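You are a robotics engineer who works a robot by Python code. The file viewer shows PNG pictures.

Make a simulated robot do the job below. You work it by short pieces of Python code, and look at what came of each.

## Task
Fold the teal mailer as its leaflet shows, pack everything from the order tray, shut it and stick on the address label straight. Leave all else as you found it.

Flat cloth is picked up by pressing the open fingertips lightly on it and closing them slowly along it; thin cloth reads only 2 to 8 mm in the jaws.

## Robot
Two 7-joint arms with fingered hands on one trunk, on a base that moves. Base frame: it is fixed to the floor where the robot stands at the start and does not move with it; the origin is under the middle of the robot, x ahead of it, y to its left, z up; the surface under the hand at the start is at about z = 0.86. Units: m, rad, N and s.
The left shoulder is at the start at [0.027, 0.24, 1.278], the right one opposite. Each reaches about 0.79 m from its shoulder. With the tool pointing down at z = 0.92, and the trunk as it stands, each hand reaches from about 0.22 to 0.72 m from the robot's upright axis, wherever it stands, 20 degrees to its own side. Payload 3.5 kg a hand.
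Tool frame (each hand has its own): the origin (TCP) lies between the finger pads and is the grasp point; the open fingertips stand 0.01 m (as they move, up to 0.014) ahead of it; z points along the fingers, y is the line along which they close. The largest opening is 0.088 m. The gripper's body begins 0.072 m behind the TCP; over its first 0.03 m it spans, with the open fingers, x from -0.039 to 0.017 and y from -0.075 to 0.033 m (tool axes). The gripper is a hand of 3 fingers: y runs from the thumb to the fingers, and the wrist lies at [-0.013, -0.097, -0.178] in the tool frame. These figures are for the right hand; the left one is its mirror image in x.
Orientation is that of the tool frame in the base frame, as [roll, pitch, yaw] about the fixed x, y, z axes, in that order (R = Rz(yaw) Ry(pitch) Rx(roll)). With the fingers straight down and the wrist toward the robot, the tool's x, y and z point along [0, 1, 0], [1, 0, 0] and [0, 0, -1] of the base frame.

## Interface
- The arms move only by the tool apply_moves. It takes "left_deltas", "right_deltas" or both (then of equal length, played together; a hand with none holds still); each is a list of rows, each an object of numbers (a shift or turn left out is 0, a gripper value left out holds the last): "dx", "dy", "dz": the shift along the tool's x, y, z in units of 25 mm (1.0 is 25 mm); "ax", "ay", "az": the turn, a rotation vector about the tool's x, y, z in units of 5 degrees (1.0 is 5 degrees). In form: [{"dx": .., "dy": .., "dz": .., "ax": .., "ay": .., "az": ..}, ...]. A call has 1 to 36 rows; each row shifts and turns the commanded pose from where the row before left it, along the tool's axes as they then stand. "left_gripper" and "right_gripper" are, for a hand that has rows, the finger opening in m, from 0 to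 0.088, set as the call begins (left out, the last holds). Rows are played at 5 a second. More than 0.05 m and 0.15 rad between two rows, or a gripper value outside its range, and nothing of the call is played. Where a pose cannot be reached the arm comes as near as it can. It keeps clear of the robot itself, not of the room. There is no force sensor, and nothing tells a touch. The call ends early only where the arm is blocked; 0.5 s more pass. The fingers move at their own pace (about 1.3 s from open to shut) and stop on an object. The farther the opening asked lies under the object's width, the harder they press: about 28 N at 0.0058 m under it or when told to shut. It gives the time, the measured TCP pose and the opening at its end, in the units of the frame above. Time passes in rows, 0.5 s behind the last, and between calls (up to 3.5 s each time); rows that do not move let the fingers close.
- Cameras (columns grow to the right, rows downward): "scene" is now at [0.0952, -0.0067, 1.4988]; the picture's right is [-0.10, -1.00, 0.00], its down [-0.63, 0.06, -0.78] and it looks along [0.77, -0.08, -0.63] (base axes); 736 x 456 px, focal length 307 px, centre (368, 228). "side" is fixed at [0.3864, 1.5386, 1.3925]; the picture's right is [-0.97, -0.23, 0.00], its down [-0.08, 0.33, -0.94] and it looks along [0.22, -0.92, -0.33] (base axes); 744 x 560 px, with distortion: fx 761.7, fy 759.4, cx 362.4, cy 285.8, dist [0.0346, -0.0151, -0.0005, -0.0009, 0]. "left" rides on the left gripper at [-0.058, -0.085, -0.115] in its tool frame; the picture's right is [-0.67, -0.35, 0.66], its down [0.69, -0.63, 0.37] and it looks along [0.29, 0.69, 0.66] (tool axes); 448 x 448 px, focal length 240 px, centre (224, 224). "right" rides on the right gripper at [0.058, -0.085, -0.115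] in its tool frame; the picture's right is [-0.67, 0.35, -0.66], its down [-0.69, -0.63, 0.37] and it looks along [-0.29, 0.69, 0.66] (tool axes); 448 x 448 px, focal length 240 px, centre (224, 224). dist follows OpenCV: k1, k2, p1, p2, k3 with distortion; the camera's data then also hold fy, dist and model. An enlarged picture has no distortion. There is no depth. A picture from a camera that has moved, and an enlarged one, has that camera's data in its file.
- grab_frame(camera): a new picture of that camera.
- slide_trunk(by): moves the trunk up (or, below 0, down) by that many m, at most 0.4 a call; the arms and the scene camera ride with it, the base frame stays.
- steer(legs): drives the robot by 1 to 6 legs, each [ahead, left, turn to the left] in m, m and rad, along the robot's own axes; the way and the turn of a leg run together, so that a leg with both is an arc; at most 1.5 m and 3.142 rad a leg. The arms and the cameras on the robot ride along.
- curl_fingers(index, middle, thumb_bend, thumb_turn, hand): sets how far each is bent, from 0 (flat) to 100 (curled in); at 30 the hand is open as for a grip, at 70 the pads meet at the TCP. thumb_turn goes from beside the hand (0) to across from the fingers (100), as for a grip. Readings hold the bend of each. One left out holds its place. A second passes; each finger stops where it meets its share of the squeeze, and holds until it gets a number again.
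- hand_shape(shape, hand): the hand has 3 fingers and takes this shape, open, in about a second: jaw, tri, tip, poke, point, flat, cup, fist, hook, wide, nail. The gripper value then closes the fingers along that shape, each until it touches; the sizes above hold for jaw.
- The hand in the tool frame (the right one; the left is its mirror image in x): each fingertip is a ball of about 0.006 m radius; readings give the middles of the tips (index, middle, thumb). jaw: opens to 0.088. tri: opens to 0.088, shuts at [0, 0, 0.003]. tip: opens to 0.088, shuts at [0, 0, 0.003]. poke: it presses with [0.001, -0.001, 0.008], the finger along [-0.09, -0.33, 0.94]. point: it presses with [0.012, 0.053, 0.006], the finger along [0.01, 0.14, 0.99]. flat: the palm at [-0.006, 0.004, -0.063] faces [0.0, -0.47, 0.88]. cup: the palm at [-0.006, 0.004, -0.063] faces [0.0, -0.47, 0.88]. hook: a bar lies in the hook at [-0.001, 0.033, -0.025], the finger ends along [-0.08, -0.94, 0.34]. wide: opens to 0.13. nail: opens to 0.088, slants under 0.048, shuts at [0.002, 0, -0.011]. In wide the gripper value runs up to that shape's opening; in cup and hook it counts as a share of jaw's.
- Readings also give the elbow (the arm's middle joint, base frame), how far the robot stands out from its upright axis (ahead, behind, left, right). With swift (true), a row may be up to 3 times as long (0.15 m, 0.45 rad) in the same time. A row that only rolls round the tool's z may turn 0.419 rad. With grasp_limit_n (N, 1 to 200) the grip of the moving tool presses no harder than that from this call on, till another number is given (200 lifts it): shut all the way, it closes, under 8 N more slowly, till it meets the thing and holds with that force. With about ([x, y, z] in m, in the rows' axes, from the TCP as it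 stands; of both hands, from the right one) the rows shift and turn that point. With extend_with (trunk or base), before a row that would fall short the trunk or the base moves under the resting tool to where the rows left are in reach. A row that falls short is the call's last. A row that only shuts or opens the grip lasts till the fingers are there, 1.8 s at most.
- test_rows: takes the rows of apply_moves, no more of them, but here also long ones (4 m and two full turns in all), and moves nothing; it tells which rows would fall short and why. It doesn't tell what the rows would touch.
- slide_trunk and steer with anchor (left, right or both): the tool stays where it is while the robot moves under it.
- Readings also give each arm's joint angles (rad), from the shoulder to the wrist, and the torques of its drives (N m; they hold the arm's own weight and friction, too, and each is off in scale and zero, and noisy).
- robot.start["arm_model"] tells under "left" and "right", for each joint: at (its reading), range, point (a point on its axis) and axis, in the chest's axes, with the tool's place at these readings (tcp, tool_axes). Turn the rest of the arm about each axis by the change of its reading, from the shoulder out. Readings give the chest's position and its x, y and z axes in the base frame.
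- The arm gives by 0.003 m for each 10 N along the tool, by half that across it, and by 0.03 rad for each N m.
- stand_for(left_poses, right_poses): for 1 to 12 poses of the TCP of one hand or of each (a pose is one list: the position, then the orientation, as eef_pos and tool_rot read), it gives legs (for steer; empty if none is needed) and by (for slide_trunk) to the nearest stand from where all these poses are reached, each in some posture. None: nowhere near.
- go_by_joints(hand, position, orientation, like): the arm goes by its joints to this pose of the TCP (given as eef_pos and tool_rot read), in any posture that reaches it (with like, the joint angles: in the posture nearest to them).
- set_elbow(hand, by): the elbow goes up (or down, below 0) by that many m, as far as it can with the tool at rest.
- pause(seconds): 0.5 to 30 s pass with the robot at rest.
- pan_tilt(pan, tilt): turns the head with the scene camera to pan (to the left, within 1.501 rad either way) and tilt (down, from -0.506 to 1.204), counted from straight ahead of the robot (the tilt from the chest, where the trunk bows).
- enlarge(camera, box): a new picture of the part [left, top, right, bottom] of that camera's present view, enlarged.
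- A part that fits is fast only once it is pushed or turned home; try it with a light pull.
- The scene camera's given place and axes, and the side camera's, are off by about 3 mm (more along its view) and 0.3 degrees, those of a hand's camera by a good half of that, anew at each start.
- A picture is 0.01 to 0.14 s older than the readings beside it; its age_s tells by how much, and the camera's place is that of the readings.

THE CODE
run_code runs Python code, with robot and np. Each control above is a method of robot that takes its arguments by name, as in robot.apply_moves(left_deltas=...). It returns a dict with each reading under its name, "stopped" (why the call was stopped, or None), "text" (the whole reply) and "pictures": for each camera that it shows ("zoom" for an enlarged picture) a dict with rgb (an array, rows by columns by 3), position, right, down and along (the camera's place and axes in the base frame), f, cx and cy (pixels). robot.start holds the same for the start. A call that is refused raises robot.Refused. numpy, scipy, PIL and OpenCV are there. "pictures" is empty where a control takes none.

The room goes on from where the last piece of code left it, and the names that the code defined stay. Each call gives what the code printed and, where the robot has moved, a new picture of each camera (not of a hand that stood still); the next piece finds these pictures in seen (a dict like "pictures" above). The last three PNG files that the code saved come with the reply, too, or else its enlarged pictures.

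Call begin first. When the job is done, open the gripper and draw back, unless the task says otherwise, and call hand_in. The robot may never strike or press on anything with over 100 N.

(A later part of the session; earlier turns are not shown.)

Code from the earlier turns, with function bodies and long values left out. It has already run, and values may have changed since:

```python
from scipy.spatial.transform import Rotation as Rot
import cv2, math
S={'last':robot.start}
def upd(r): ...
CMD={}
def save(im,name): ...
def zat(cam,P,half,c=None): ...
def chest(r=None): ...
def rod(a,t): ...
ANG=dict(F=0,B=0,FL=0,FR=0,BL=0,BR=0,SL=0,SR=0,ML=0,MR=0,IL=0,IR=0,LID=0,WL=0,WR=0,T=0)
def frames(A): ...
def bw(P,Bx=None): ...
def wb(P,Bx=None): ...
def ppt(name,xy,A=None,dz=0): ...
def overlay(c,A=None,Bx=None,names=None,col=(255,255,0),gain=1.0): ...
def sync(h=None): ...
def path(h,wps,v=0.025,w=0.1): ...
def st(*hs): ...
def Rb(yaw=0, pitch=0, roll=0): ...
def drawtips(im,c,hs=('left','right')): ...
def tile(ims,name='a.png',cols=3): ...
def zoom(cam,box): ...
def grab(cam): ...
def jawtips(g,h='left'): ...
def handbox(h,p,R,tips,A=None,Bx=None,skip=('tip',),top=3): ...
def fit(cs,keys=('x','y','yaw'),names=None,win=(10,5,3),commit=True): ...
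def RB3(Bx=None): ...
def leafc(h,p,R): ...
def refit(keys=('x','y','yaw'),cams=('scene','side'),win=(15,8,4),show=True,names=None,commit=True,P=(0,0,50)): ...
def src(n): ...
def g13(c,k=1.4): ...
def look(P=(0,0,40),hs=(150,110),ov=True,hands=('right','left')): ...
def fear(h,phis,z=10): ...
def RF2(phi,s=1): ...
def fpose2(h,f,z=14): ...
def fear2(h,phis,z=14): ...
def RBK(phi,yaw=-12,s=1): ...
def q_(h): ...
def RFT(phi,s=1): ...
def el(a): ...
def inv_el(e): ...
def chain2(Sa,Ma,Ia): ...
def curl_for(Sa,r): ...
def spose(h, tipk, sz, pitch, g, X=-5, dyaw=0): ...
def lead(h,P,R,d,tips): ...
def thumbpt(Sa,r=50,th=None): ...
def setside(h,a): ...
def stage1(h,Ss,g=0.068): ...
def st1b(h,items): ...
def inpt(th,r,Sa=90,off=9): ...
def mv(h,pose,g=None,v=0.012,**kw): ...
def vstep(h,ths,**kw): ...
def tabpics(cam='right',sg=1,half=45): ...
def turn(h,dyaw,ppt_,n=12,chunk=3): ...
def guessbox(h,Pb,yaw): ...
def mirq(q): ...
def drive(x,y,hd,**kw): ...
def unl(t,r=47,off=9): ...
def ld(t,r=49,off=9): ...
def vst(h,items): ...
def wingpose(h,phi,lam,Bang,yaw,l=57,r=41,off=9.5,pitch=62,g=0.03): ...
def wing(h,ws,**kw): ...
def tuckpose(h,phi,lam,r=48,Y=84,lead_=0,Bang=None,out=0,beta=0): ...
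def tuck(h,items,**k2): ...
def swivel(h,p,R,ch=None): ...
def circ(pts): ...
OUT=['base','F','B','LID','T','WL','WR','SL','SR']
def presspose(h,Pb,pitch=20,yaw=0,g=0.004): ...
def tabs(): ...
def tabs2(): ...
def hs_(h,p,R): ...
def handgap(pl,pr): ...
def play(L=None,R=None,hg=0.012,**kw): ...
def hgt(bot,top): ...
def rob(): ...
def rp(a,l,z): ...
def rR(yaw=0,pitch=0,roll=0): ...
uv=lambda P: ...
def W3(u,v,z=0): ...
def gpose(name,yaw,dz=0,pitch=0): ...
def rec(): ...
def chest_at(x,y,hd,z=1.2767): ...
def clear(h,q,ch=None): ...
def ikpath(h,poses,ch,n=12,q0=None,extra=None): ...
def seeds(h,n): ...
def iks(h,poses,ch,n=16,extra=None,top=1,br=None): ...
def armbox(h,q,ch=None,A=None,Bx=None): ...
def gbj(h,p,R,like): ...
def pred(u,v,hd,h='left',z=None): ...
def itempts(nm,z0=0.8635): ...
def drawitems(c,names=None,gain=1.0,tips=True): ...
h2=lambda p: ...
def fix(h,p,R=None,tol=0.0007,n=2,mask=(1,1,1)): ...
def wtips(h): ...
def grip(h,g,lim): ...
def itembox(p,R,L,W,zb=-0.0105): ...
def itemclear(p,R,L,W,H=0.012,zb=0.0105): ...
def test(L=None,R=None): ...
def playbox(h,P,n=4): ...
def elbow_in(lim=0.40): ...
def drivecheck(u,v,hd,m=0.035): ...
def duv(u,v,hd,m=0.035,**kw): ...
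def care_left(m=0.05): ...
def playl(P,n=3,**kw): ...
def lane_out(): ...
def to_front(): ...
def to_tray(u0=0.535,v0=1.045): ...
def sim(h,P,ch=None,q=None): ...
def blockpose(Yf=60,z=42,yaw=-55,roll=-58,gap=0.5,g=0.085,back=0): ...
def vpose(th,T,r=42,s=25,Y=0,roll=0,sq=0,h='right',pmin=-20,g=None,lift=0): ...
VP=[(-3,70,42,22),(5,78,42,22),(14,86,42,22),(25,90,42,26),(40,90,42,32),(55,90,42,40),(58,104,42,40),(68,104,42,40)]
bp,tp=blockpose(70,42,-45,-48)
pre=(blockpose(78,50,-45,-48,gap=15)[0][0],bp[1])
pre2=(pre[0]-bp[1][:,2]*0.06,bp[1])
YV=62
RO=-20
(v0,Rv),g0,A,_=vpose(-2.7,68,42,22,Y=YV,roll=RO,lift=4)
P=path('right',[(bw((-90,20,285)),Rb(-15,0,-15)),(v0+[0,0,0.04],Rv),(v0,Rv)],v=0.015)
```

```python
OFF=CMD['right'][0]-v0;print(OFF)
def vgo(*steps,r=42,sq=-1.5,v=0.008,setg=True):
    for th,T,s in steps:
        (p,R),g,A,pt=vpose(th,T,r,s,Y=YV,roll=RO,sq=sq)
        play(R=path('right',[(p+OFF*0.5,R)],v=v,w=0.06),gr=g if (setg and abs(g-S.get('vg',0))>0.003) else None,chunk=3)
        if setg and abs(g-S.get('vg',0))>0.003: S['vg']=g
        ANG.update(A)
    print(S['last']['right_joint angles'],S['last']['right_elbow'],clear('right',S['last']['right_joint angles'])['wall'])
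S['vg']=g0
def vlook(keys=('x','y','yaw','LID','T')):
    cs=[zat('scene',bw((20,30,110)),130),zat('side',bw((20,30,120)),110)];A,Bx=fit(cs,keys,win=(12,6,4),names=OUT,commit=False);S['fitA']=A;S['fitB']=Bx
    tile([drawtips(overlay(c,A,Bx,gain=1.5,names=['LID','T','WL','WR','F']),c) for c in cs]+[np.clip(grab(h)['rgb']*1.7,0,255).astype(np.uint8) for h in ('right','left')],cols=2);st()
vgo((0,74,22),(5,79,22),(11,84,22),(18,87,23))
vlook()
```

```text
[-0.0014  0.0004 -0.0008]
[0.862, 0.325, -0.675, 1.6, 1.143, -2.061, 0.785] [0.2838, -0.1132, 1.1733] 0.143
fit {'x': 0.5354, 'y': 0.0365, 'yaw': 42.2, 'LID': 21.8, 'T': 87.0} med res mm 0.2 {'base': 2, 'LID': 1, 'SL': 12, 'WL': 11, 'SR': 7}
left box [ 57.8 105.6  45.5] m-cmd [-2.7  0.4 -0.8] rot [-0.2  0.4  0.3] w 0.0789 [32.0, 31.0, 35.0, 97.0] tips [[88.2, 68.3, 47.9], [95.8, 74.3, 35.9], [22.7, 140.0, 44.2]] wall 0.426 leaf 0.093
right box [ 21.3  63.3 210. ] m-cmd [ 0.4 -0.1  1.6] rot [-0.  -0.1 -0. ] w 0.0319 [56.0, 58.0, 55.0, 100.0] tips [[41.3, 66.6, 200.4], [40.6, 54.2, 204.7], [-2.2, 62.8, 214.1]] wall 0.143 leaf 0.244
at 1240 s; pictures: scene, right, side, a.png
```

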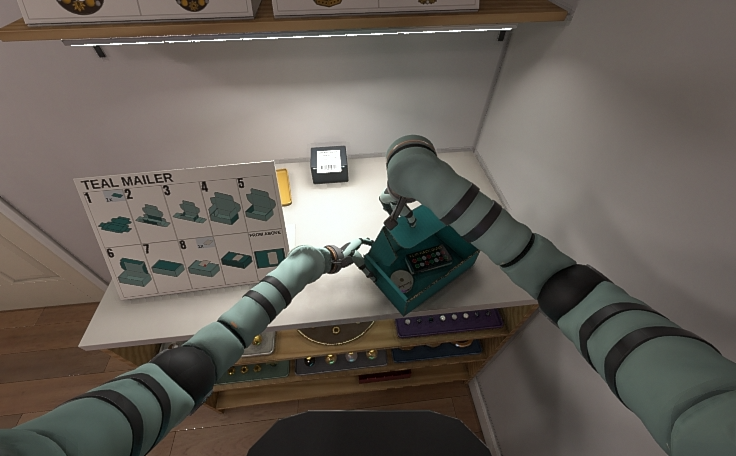

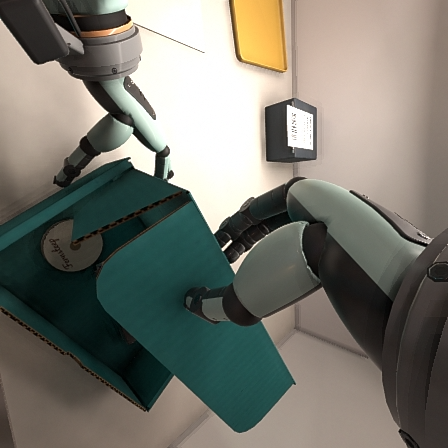

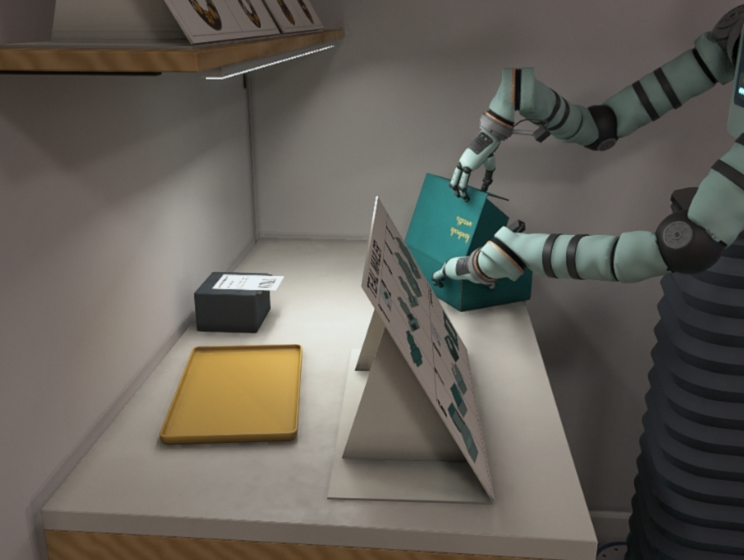

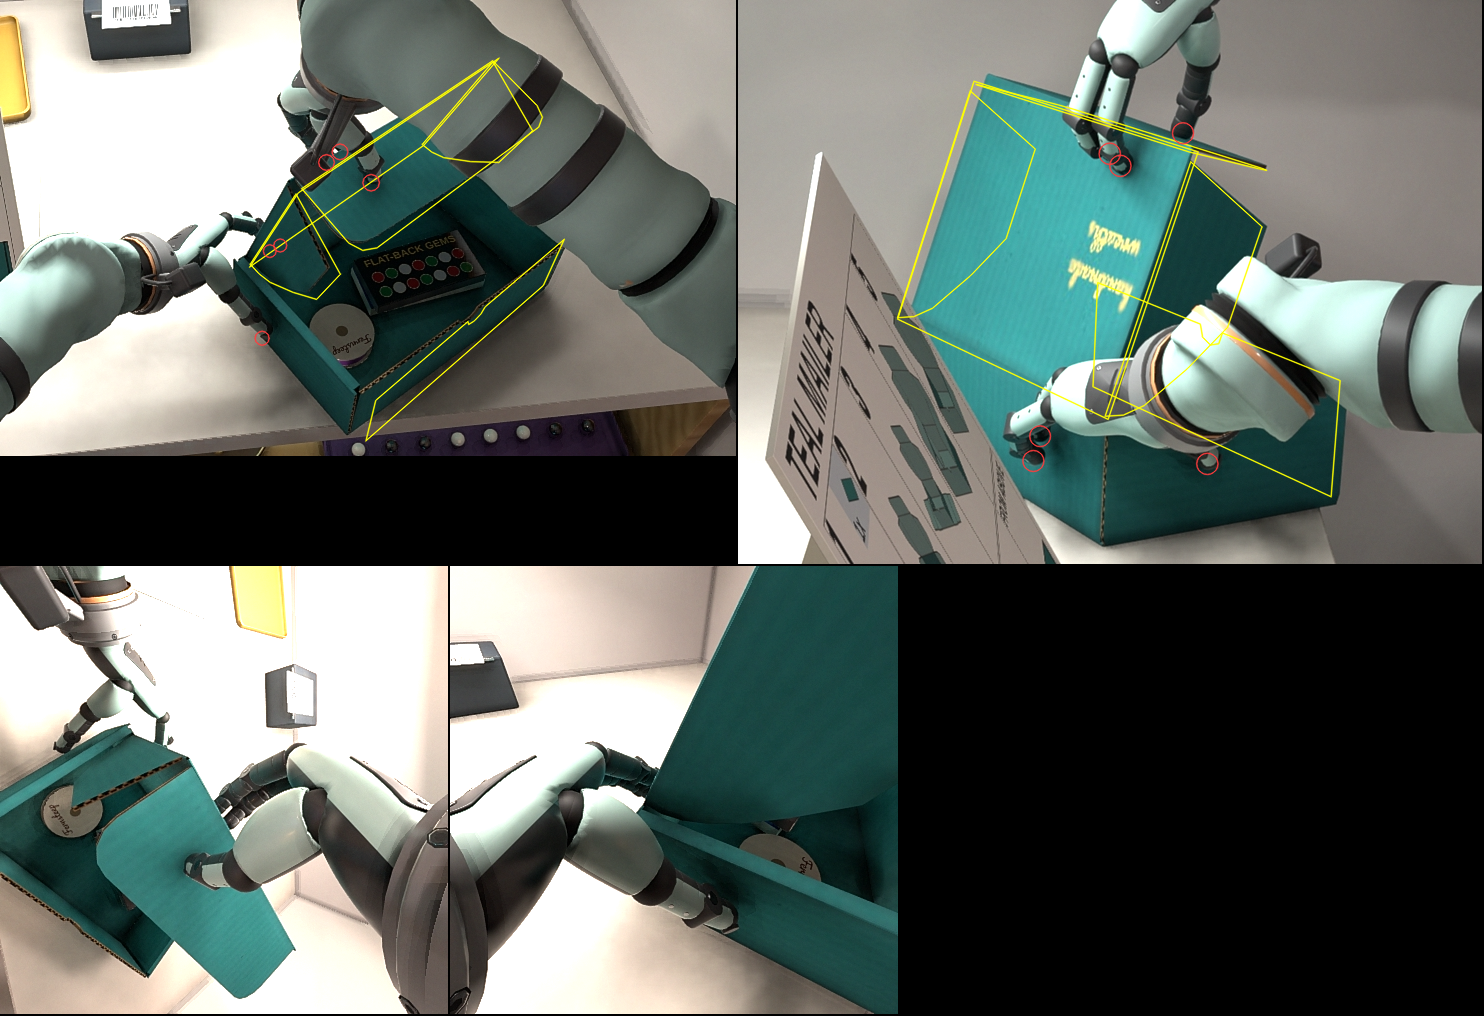

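```python
print(S['vg'],S['last']['text'])
cs=[zat('scene',bw((20,30,110)),130),zat('side',bw((20,30,120)),110),grab('right')]
A,Bx=fit(cs,('LID','T'),win=(14,8,4),names=['LID','T','WL'],commit=False)
tile([drawtips(overlay(c,A,Bx,gain=1.5,names=['LID','T','WL','WR','F','SL']),c) for c in cs],cols=2)
```

```text
0.04813247980217435 time: 1240.5
left_eef_pos: [0.5137, 0.1567, 0.909]
left_tool_rot: [-3.139, 0.846, 1.473]
left_width: 0.0789
left_shape: jaw
left_bend: [32.0, 31.0, 35.0, 97.0]
left_fingertips: [[-0.0053, 0.0479, 0.0023], [0.01, 0.0491, 0.003], [0.001, -0.0491, 0.001]]
left_joint angles: [0.504, 0.178, -0.565, 1.08, 1.251, -0.618, 0.431]
left_joint torques: [10.96, -0.19, 2.42, 3.98, 0.2, 0.37, 0.02]
left_elbow: [0.1808, 0.4307, 1.0924]
right_eef_pos: [0.5118, 0.1009, 1.0735]
right_tool_rot: [-2.852, 0.337, 2.346]
right_width: 0.0319
right_shape: jaw
right_bend: [56.0, 58.0, 55.0, 100.0]
right_fingertips: [[0.0044, 0.0218, 0.0025], [-0.0086, 0.02, 0.003], [0.0003, -0.0237, 0.0024]]
right_joint angles: [0.862, 0.325, -0.675, 1.6, 1.143, -2.061, 0.785]
right_joint torques: [10.51, 1.12, 1.54, 2.22, -0.05, -0.01, 0.06]
right_elbow: [0.2838, -0.1132, 1.1733]
right joints allow a turn about the tool's z of: [1.571, -1.571]
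trunk travel left (down, up): [-0.415, 0.04]
robot x, y, heading: [0.0057, 0.1608, 0.032]
stands out: [0.577, 0.249, 0.339, 0.352]
chest position: [-0.0213, 0.1602, 1.341]
chest axes: [[0.9995, 0.0324, -0.0068], [-0.0324, 0.9995, 0.0], [0.0068, 0.0002, 1.0]]
head pan, tilt: [-0.002, 0.848]
fit {'LID': 23.0, 'T': 90.2} med res mm 0.37 {'LID': 1, 'T': 24, 'WL': 6}
at 1240 s; pictures: a.png
```

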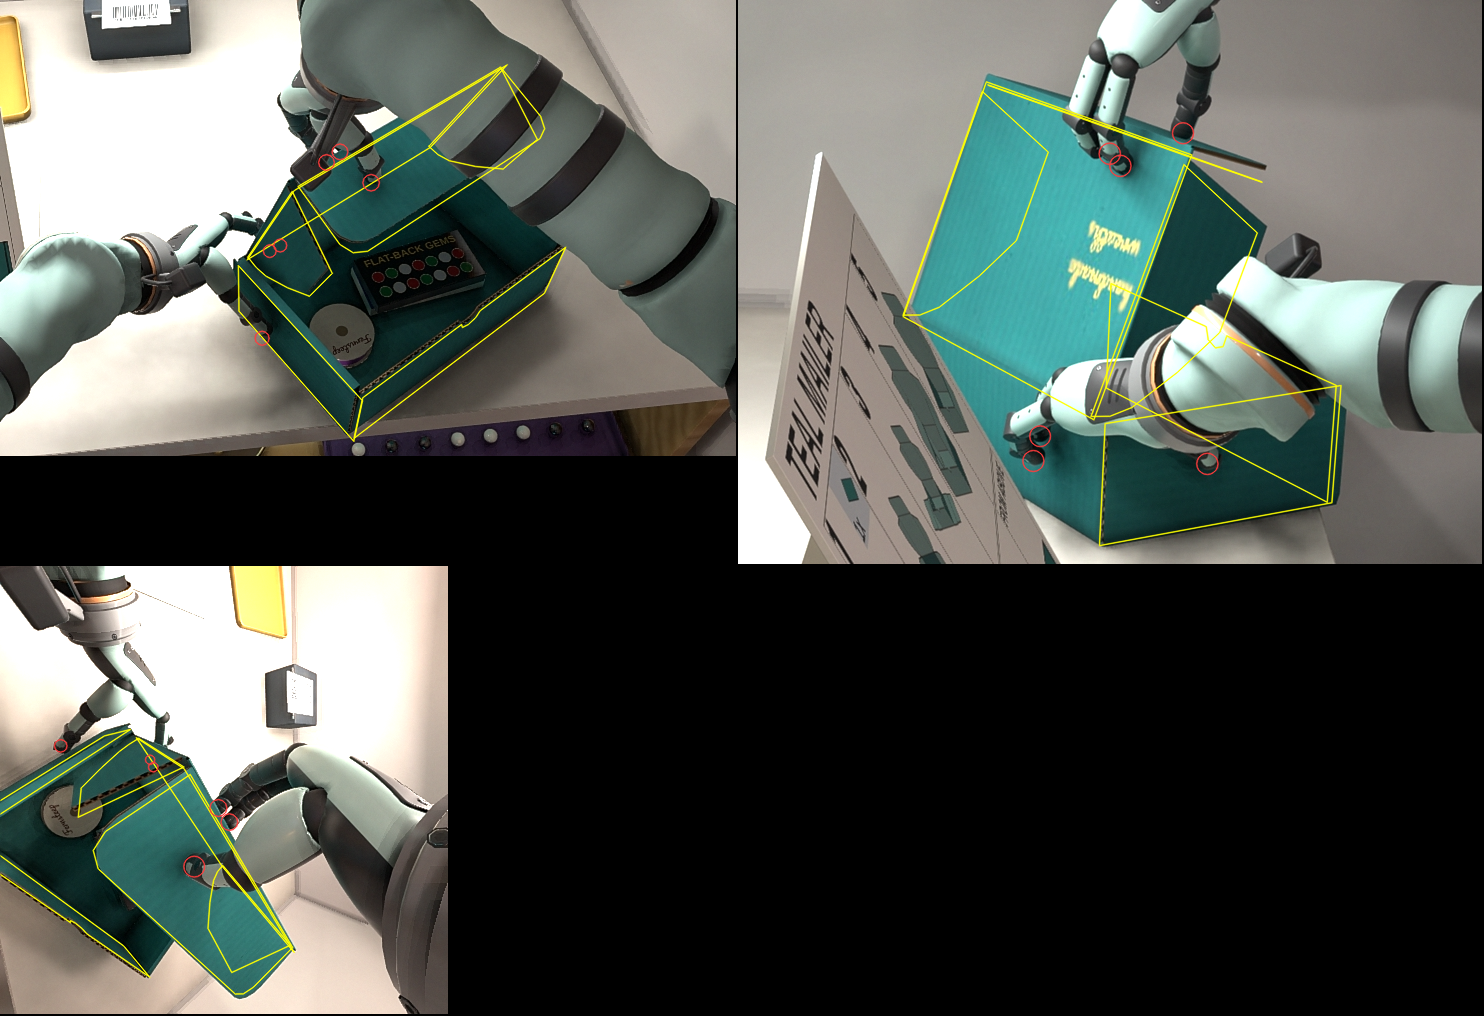

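```python
def swing(h,da,ax=(81.0,74.0),v=0.008,shift=(0,0,0)):
    p,R=CMD[h];c=bw((ax[0],0,ax[1]));a=-RB3()[:,1];n=int(np.ceil(abs(da)/3));P=[]
    for k in range(1,n+1):
        Q=rod(a,np.radians(da*k/n));P.append((c+Q@(p-c)+RB3()@np.array(shift)/1000*k/n,Q@R))
    play(**{'L' if h=='left' else 'R':P},chunk=3)
    print(S['last'][h+'_joint angles'],clear(h,S['last'][h+'_joint angles'])['wall'])
def vlook(P=(-10,30,110),names=['LID','T','WL','WR','F']):
    cs=[zat('scene',bw(P),110),zat('side',bw(P),100)]
    tile([drawtips(overlay(c,gain=1.6,names=names),c) for c in cs]+[np.clip(grab(h)['rgb']*1.5,0,255).astype(np.uint8) for h in ('right','left')],cols=2);st()
swing('right',17);ANG.update(LID=40,T=86);vlook()
```

```text
[0.599, 0.485, -0.689, 1.932, 0.827, -1.712, 0.74] 0.086
left box [ 57.4 105.5  45.6] m-cmd [-2.9  0.1 -0.7] rot [-0.   0.3  0.2] w 0.0789 [32.0, 31.0, 35.0, 97.0] tips [[87.9, 68.1, 47.9], [95.5, 74.2, 36.1], [22.4, 139.9, 44.3]] wall 0.426 leaf 0.093
right box [-16.9  63.1 187.1] m-cmd [-0.7 -1.2  2.1] rot [ 0.   0.3 -0. ] w 0.0348 [55.0, 57.0, 53.0, 100.0] tips [[7.1, 67.1, 183.4], [4.3, 54.3, 187.7], [-40.9, 62.6, 184.7]] wall 0.086 leaf 0.276
at 1242 s; pictures: scene, right, side, a.png
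```

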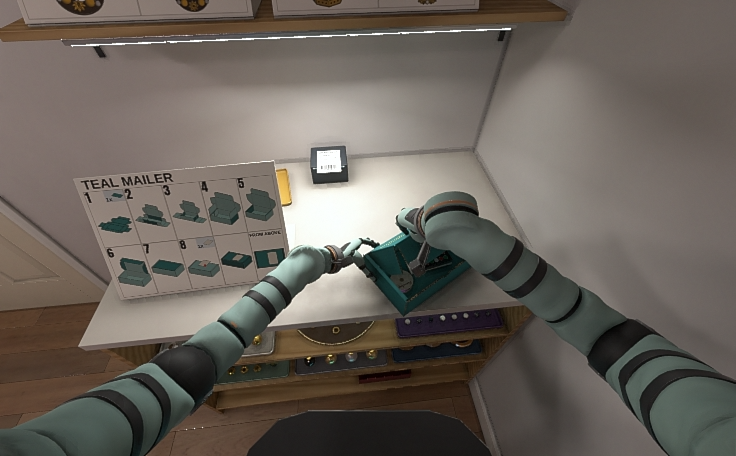

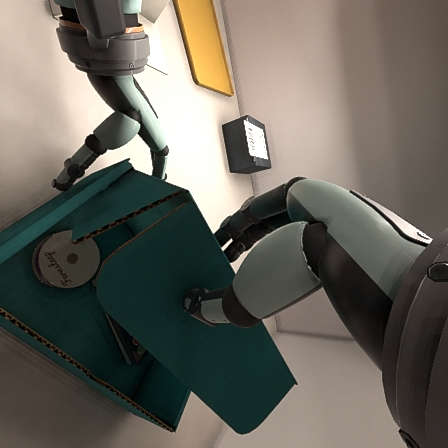

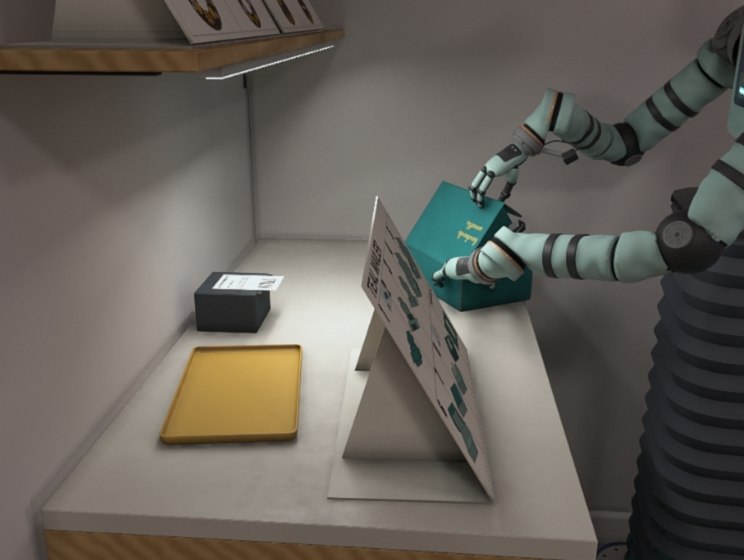

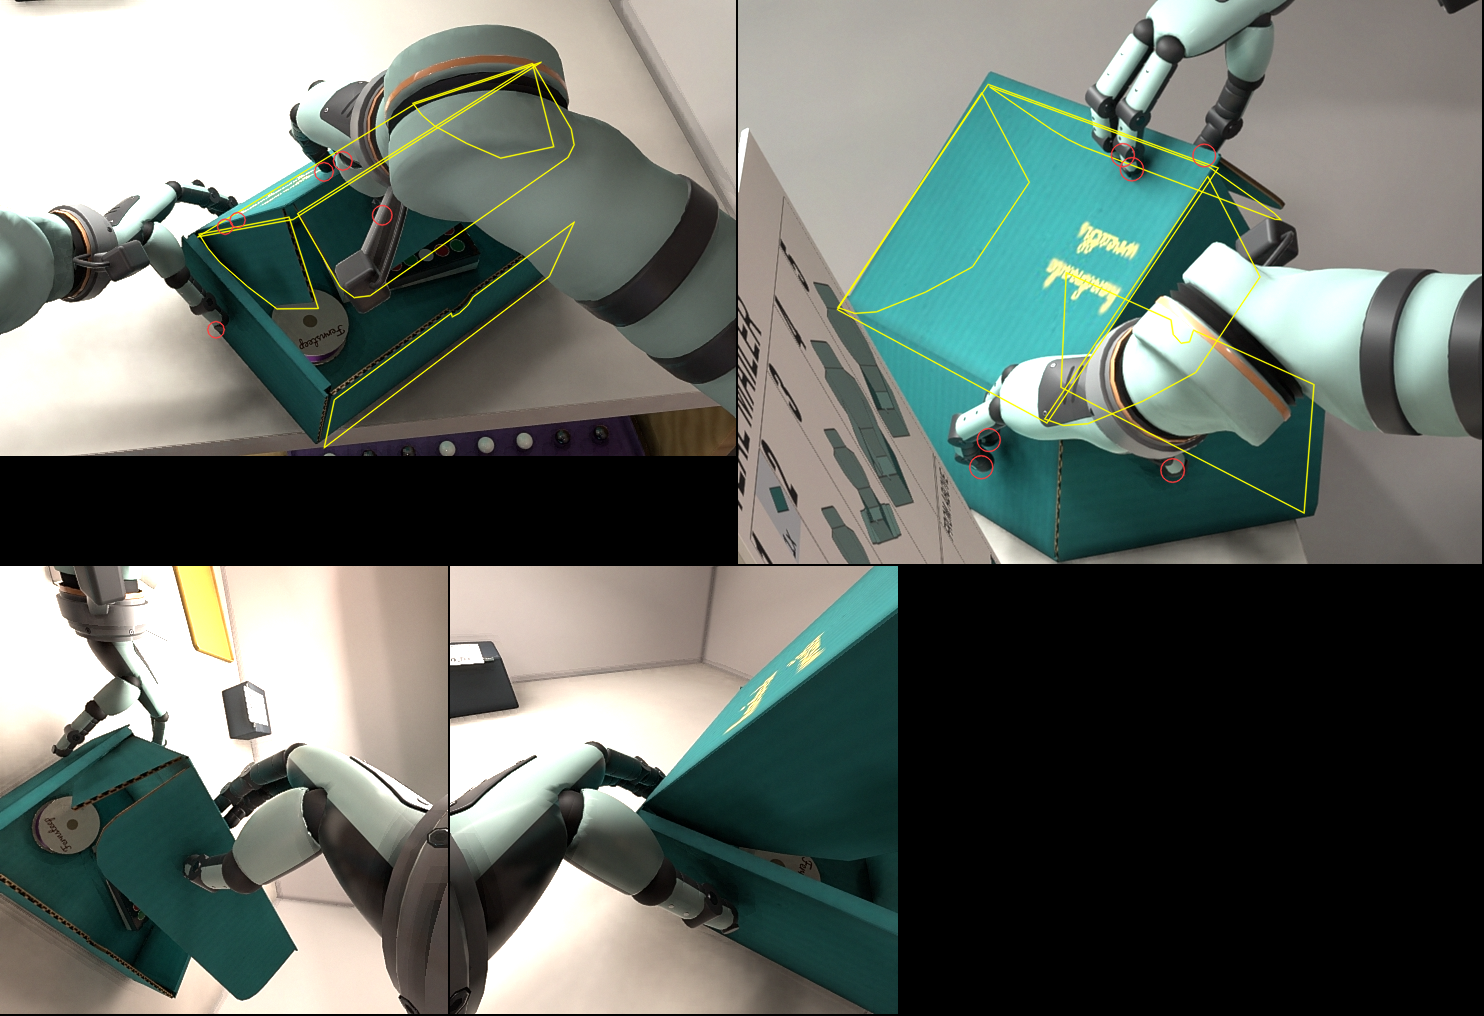

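```python
upd(robot.set_elbow(hand='right',by=-0.04));print(S['last']['right_joint angles'],clear('right',S['last']['right_joint angles']))
S['wallm']=0.07
swing('right',15);ANG.update(LID=53,T=85);vlook(P=(-30,30,100))
```

```text
[0.485, 0.316, -0.522, 1.929, 0.742, -1.778, 0.559] {'wall': 0.127, 'leaf': 0.277, 'shelf': 0.359, 'back': 0.505, 'tab': 0.227}
[0.248, 0.445, -0.572, 2.049, 0.414, -1.274, 0.497] 0.089
left box [ 57.7 105.4  45.5] m-cmd [-2.6  0.2 -0.8] rot [-0.   0.3  0.1] w 0.0789 [32.0, 31.0, 35.0, 97.0] tips [[88.1, 68.0, 47.9], [95.7, 74.0, 36.0], [22.8, 139.9, 44.1]] wall 0.425 leaf 0.093
right box [-43.6  62.8 156.6] m-cmd [-1.5 -2.2  0.4] rot [-0.1  0.1 -0.2] w 0.0352 [55.0, 57.0, 53.0, 100.0] tips [[-19.4, 66.7, 159.2], [-23.3, 53.9, 162.7], [-67.3, 61.6, 147.2]] wall 0.089 leaf 0.299
at 1245 s; pictures: scene, right, side, a.png
```

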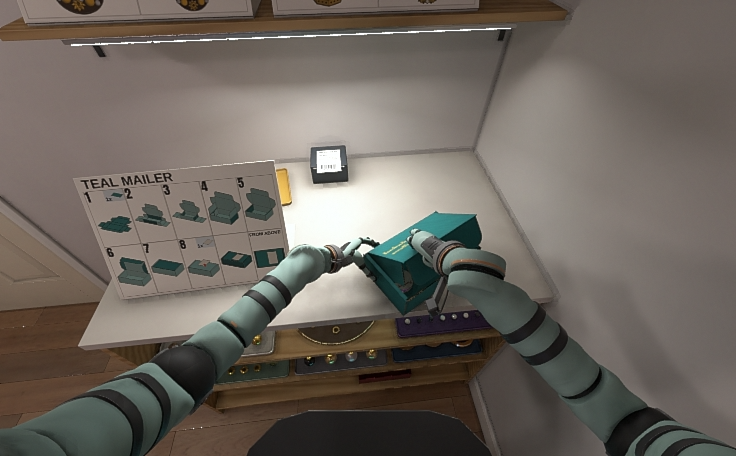

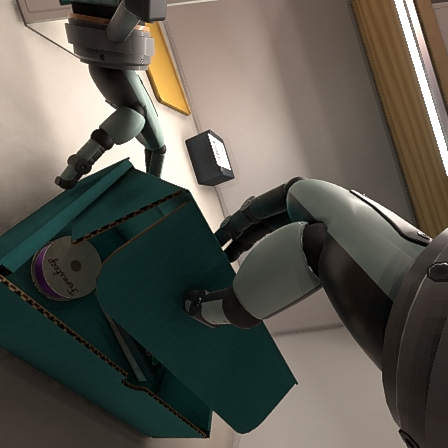

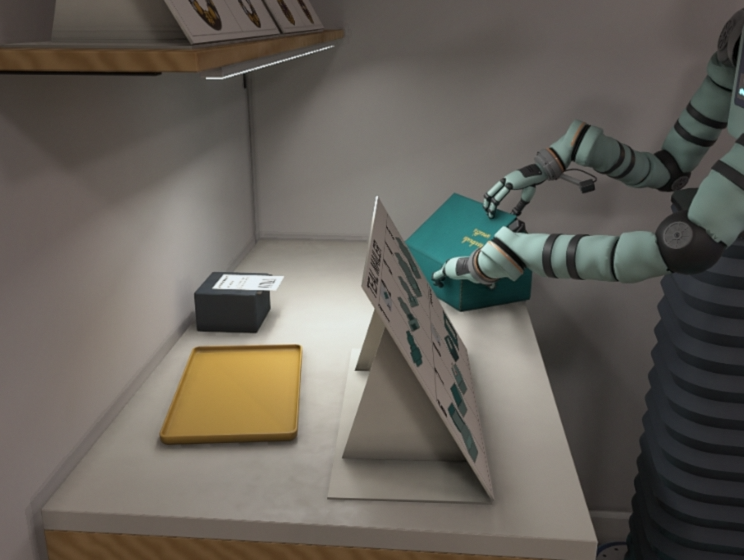

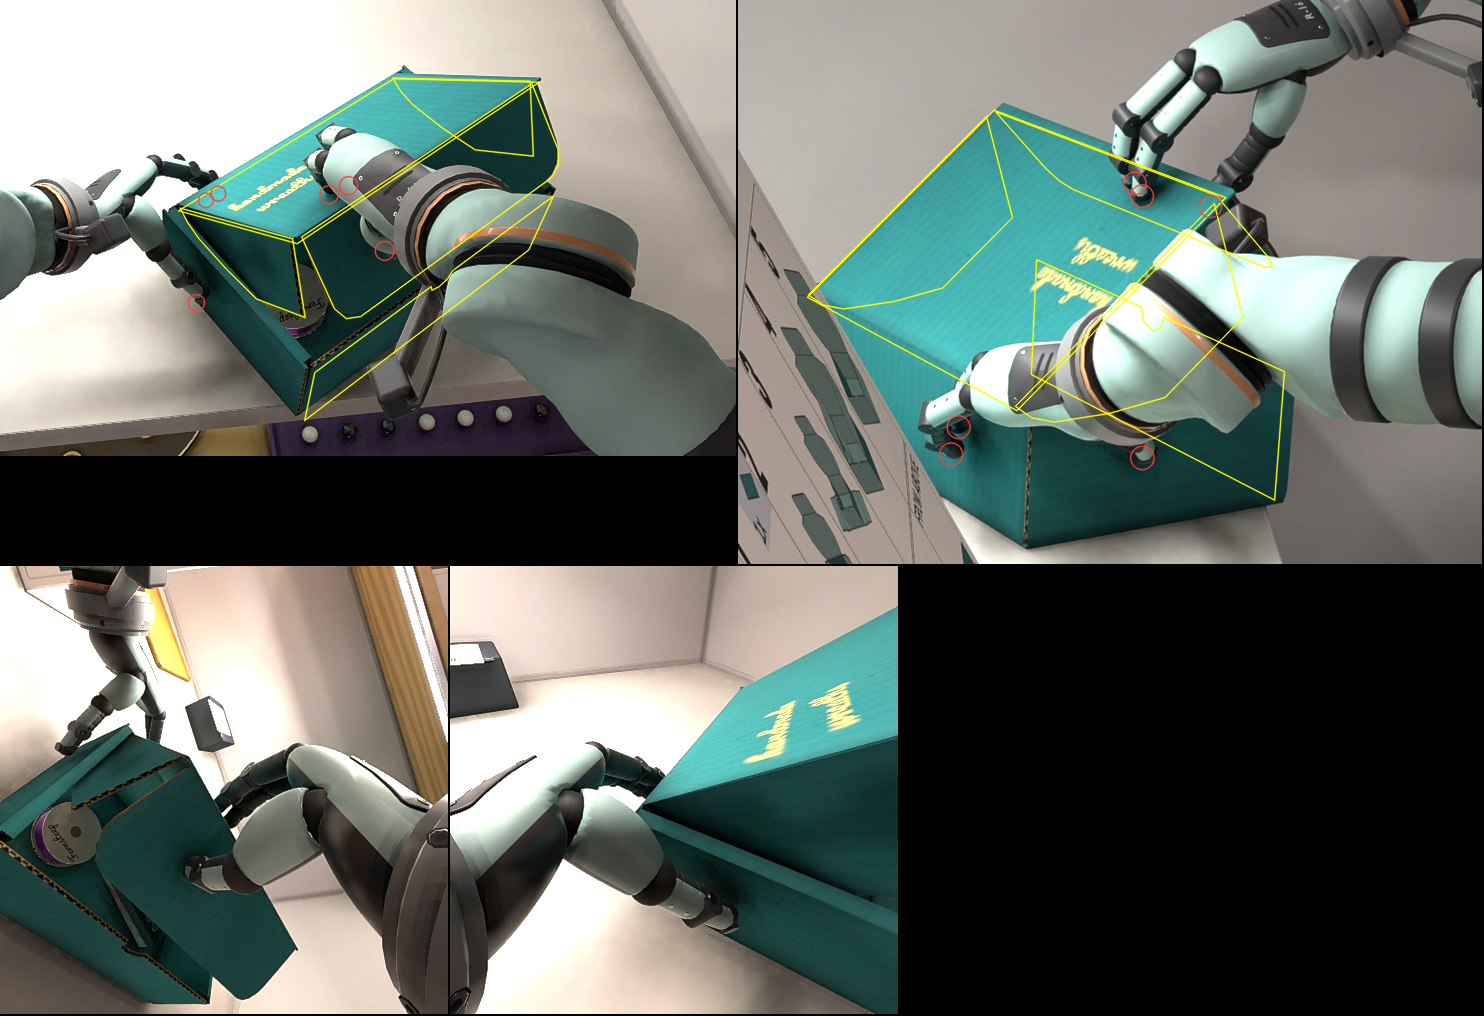

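```python
def bright(im,g=0.6): return (255*np.clip(im/255.*1.6,0,1)**g).astype(np.uint8)
z=zoom('right',[100,270,278+20,448]);S['zr']=z
z2=zoom('right',[0,150,220,370]);S['zr2']=z2
save(cv2.resize(bright(overlay(z,names=['T','F'])),None,fx=2,fy=2,interpolation=cv2.INTER_CUBIC),'a.png')
save(cv2.resize(bright(overlay(z2,names=['T','F'])),None,fx=2,fy=2,interpolation=cv2.INTER_CUBIC),'b.png');print(z['rgb'].shape,z2['rgb'].shape,wb(z['position']))
```

```text
(448, 448, 3) (448, 448, 3) [-147.6888  157.0478  218.9   ]
at 1245 s; pictures: a.png, b.png
```

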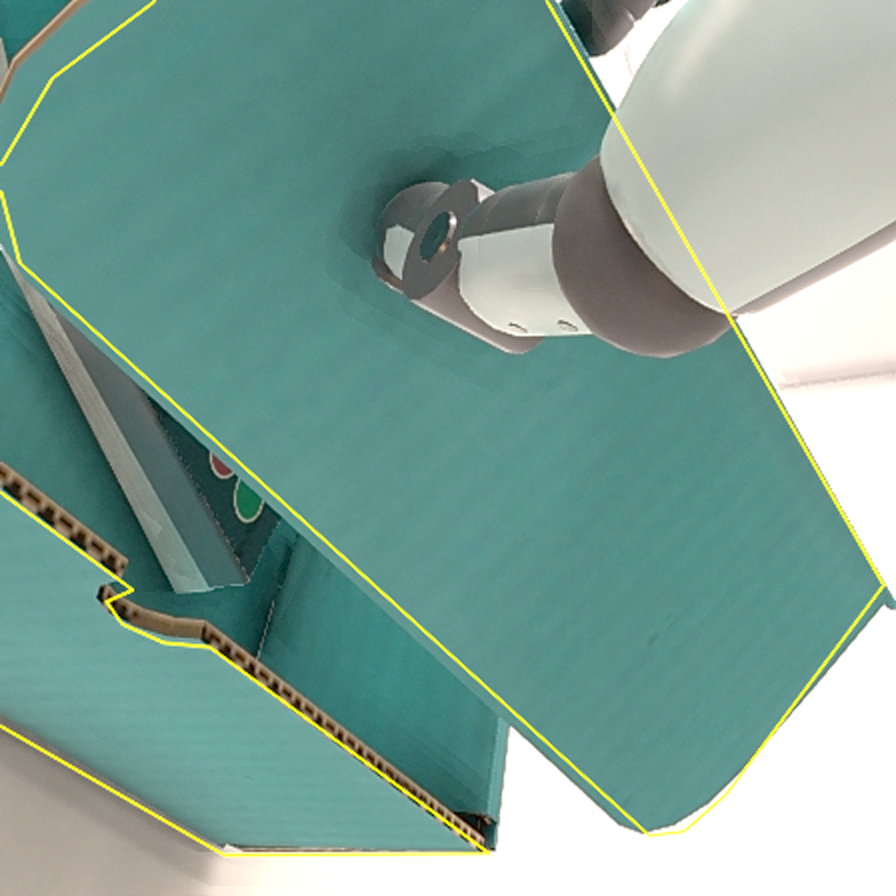

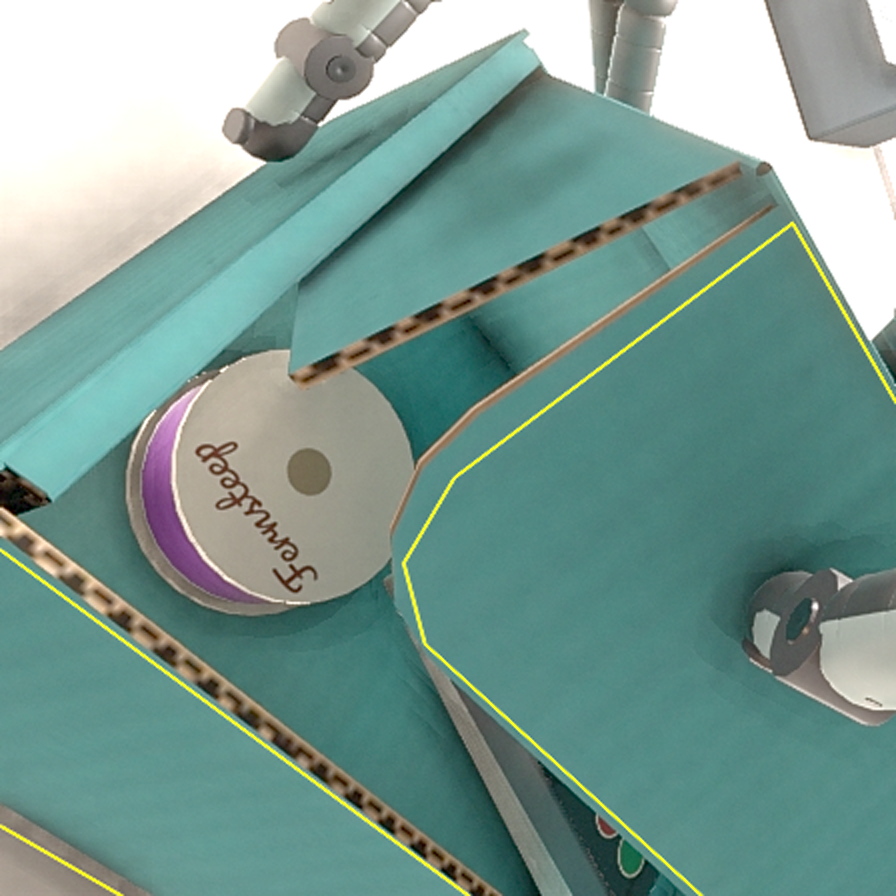

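```python
from scipy.optimize import brentq
def vpose3(th,T,r,g,Y=YV,roll=RO,lift=0):
    A=dict(ANG,LID=th+90-ANG['B'],T=T)
    Pt=ppt('T',[(306.6+r,Y)],A,dz=-9.5-lift)[0];t=np.array(jawtips(g,'right'))
    def f(pitch):
        R=Rb(0,pitch,0)@Rot.from_rotvec([0,np.radians(roll),0]).as_matrix();p=bw(Pt)-R@t[2];q=wb(p+t[:2]@R.T)
        M=np.linalg.inv(frames(A)['LID']);Q=q@M[:3,:3].T+M[:3,3];return (-Q[:,2]).min()-8.5,(p,R),306.6-Q[0,0]
    pt=brentq(lambda a:f(a)[0],th-85,th+10);_,pose,s=f(pt)
    return pose,A,round(pt,1),round(s,1)
G=0.068
for a in [(51,72,46),(53,85,46),(55,95,46),(58,104,46),(64,105,46),(69,104,46)]:
    pose,A,pt,s=vpose3(*a,G);print(a,pt,s,wb(pose[0]).round(),'edge',ppt('T',[(372.6,0)],A,dz=-3)[0].round(1),handbox('right',*pose,jawtips(G,'right'),A,top=3),wb(pose[0]+pose[1]@np.array(jawtips(G,'right'))[2]).round(1))
pose,A,pt,s=vpose3(51,72,46,G);P=path('right',[pose],v=0.005);print(len(P),sim('right',P))
play(R=P,gr=G,chunk=8);ANG.update(A);vlook(P=(-30,30,100))
```

```text
(51, 72, 46) -0.7 42.0 [-41.  63. 152.] edge [-94.2   0.  133.3] [('T:tdist', 11), ('LID:fdist', 11), ('T:thumb', 19)] [-80.9  62.  149.7]
(53, 85, 46) 4.9 48.7 [-38.  63. 141.] edge [-86.6   0.  115.7] [('T:tdist', 10), ('LID:fdist', 11), ('T:thumb', 18)] [-78.1  62.  134.9]
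(55, 95, 46) 8.2 55.5 [-35.  63. 132.] edge [-78.8   0.  103. ] [('T:tdist', 9), ('LID:fdist', 11), ('T:thumb', 16)] [-74.4  62.  123.6]
(58, 104, 46) 11.2 62.8 [-32.  63. 122.] edge [-70.8   0.   90.3] [('T:tdist', 8), ('LID:fdist', 11), ('T:thumb', 13)] [-70.8  62.  111.4]
(64, 105, 46) 17.2 63.7 [-36.  63. 109.] edge [-70.9   0.   74. ] [('T:tdist', 7), ('LID:fdist', 11), ('T:thumb', 13)] [-73.5  62.   94.8]
(69, 104, 46) 22.2 62.8 [-40.  63.  99.] edge [-71.7   0.   60.8] [('T:tdist', 8), ('LID:fdist', 11), ('F:tdist', 12)] [-75.8  62.   81.4]
3 (np.float64(0.0), {'wall': 0.097, 'leaf': 0.284, 'shelf': 0.393, 'back': 0.522, 'tab': 0.189}, [0.41, 0.35, -0.56, 1.93, 0.69, -1.71, 0.53], np.float64(-1.71))
left box [ 57.9 105.5  45.4] m-cmd [-2.5  0.4 -0.9] rot [-0.2  0.2  0.2] w 0.0789 [32.0, 31.0, 35.0, 97.0] tips [[88.4, 68.1, 47.9], [96.0, 74.1, 35.9], [22.9, 139.9, 44.0]] wall 0.425 leaf 0.093
right box [-39.5  63.5 151.7] m-cmd [ 0.8  1.3 -0.3] rot [0.1 0.1 0.1] w 0.0701 [38.0, 42.0, 37.0, 98.0] tips [[2.0, 67.0, 146.0], [-3.1, 54.5, 151.4], [-78.6, 63.0, 148.7]] wall 0.116 leaf 0.286
at 1247 s; pictures: scene, right, side, a.png
```

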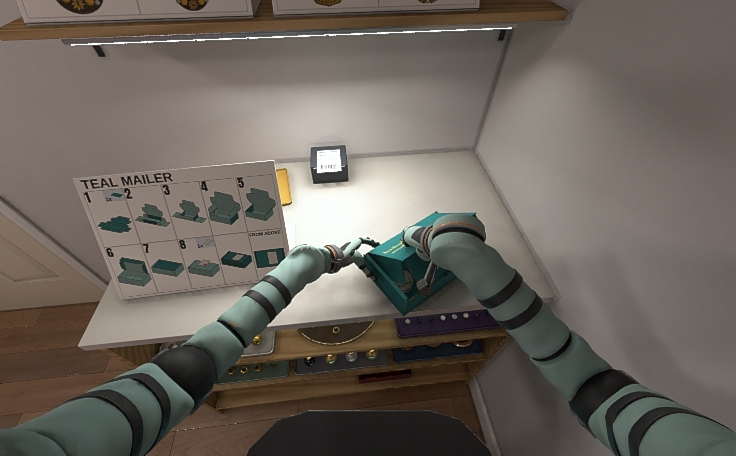

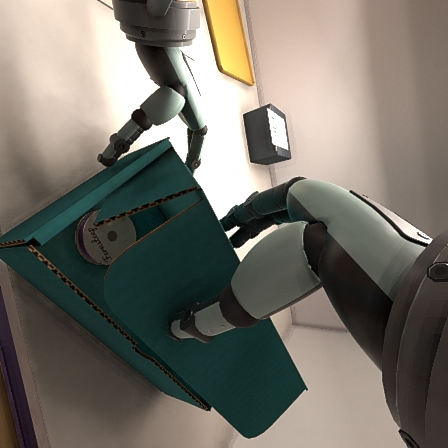

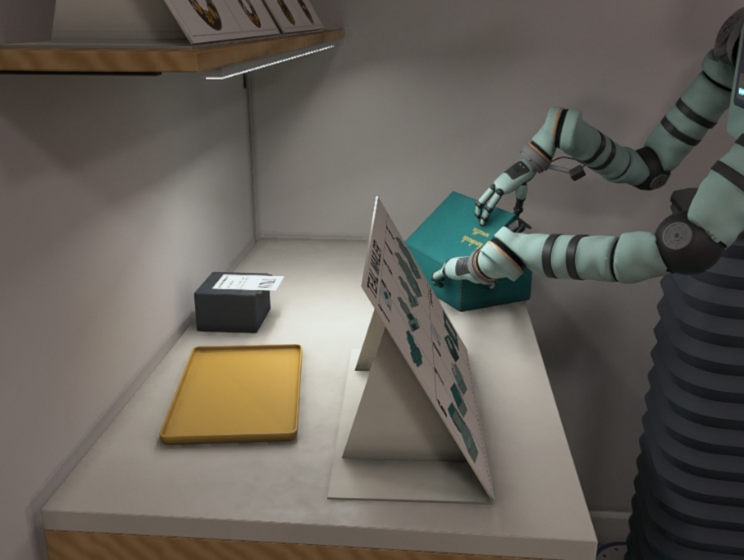

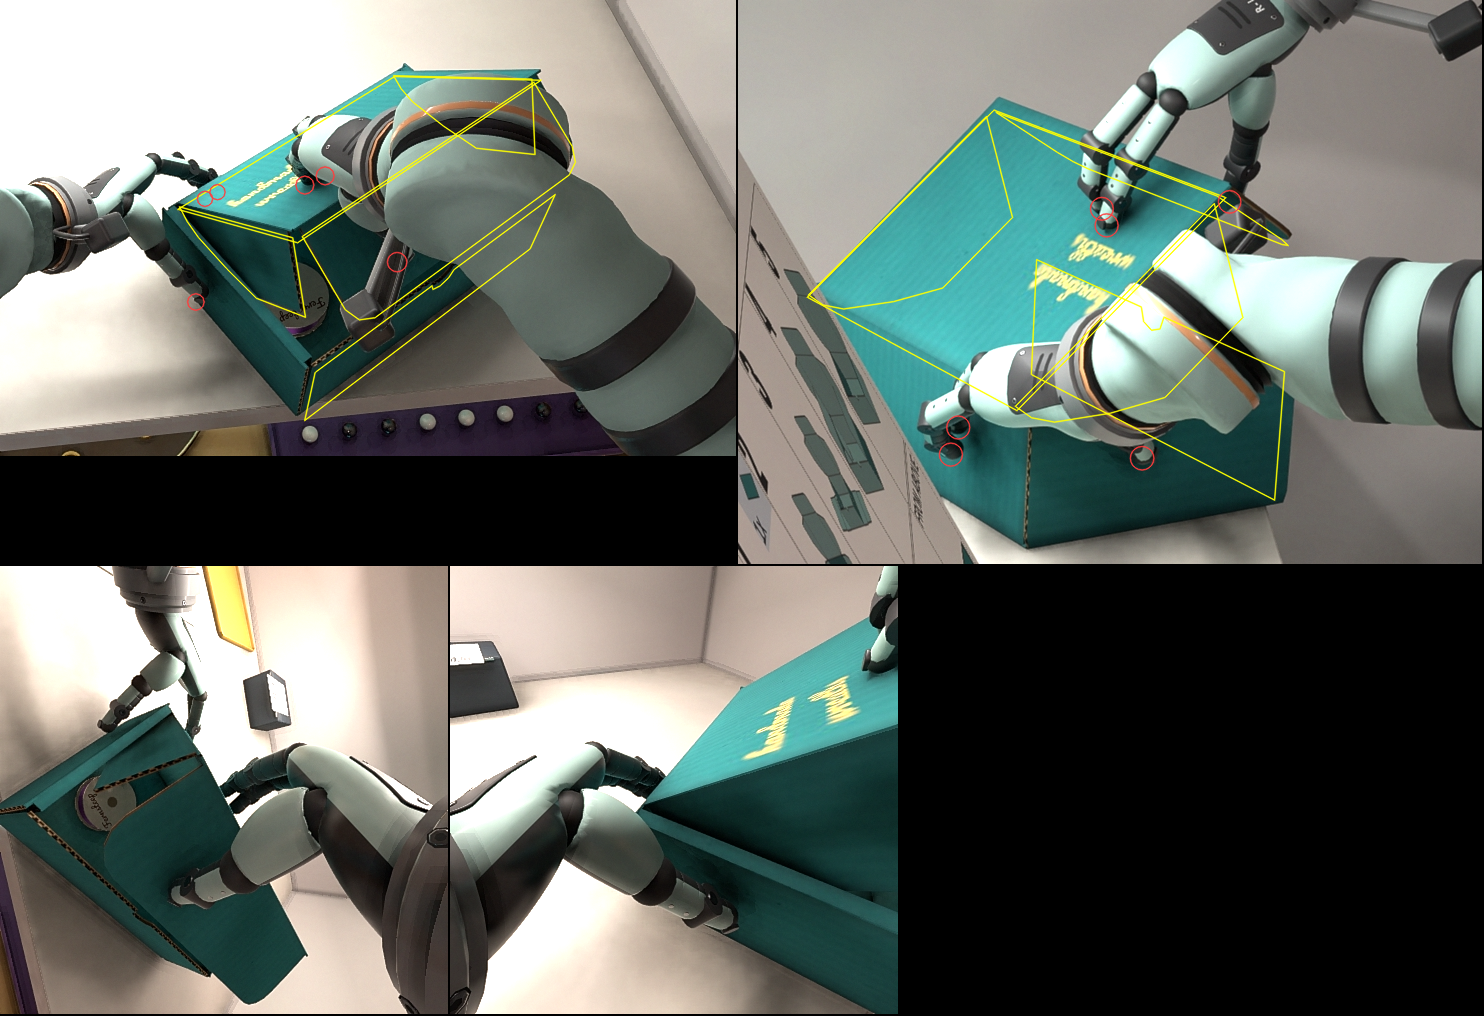

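```python
def v3(*steps,v=0.005):
    for a in steps:
        pose,A,pt,s=vpose3(*a,G);play(R=path('right',[pose],v=v,w=0.06),chunk=3);ANG.update(A)
    print(S['last']['right_joint angles'],clear('right',S['last']['right_joint angles'])['wall'],wb(pose[0]+pose[1]@np.array(jawtips(G,'right'))[2]).round(1))
v3((53,85,46),(56,95,46),(61,102,46))
cs=[zat('scene',bw((-70,60,80)),70),zat('right',bw((-78,70,75)),110),zat('side',bw((-30,30,100)),100),grab('left')]
tile([bright(drawtips(overlay(c,names=['T','F']),c),0.75) for c in cs],cols=2);st();print(wb(cs[1]['position']))
```

```text
[0.246, 0.433, -0.616, 1.93, 0.349, -1.169, 0.475] 0.093 [-74.2  62.  104. ]
left box [ 57.7 105.4  45.7] m-cmd [-2.6  0.2 -0.6] rot [0.1 0.3 0.2] w 0.0789 [32.0, 31.0, 35.0, 97.0] tips [[89.1, 67.4, 48.9], [95.8, 74.1, 36.2], [22.7, 139.8, 44.4]] wall 0.425 leaf 0.093
right box [-37.4  63.  116.8] m-cmd [-1.  -0.8  0.2] rot [-0.2 -0.  -0. ] w 0.0676 [39.0, 40.0, 39.0, 99.0] tips [[2.4, 66.0, 122.2], [1.2, 54.1, 126.5], [-76.4, 62.4, 105.6]] wall 0.093 leaf 0.286
[-142.5877  155.251   183.6   ]
at 1250 s; pictures: scene, right, side, a.png
```

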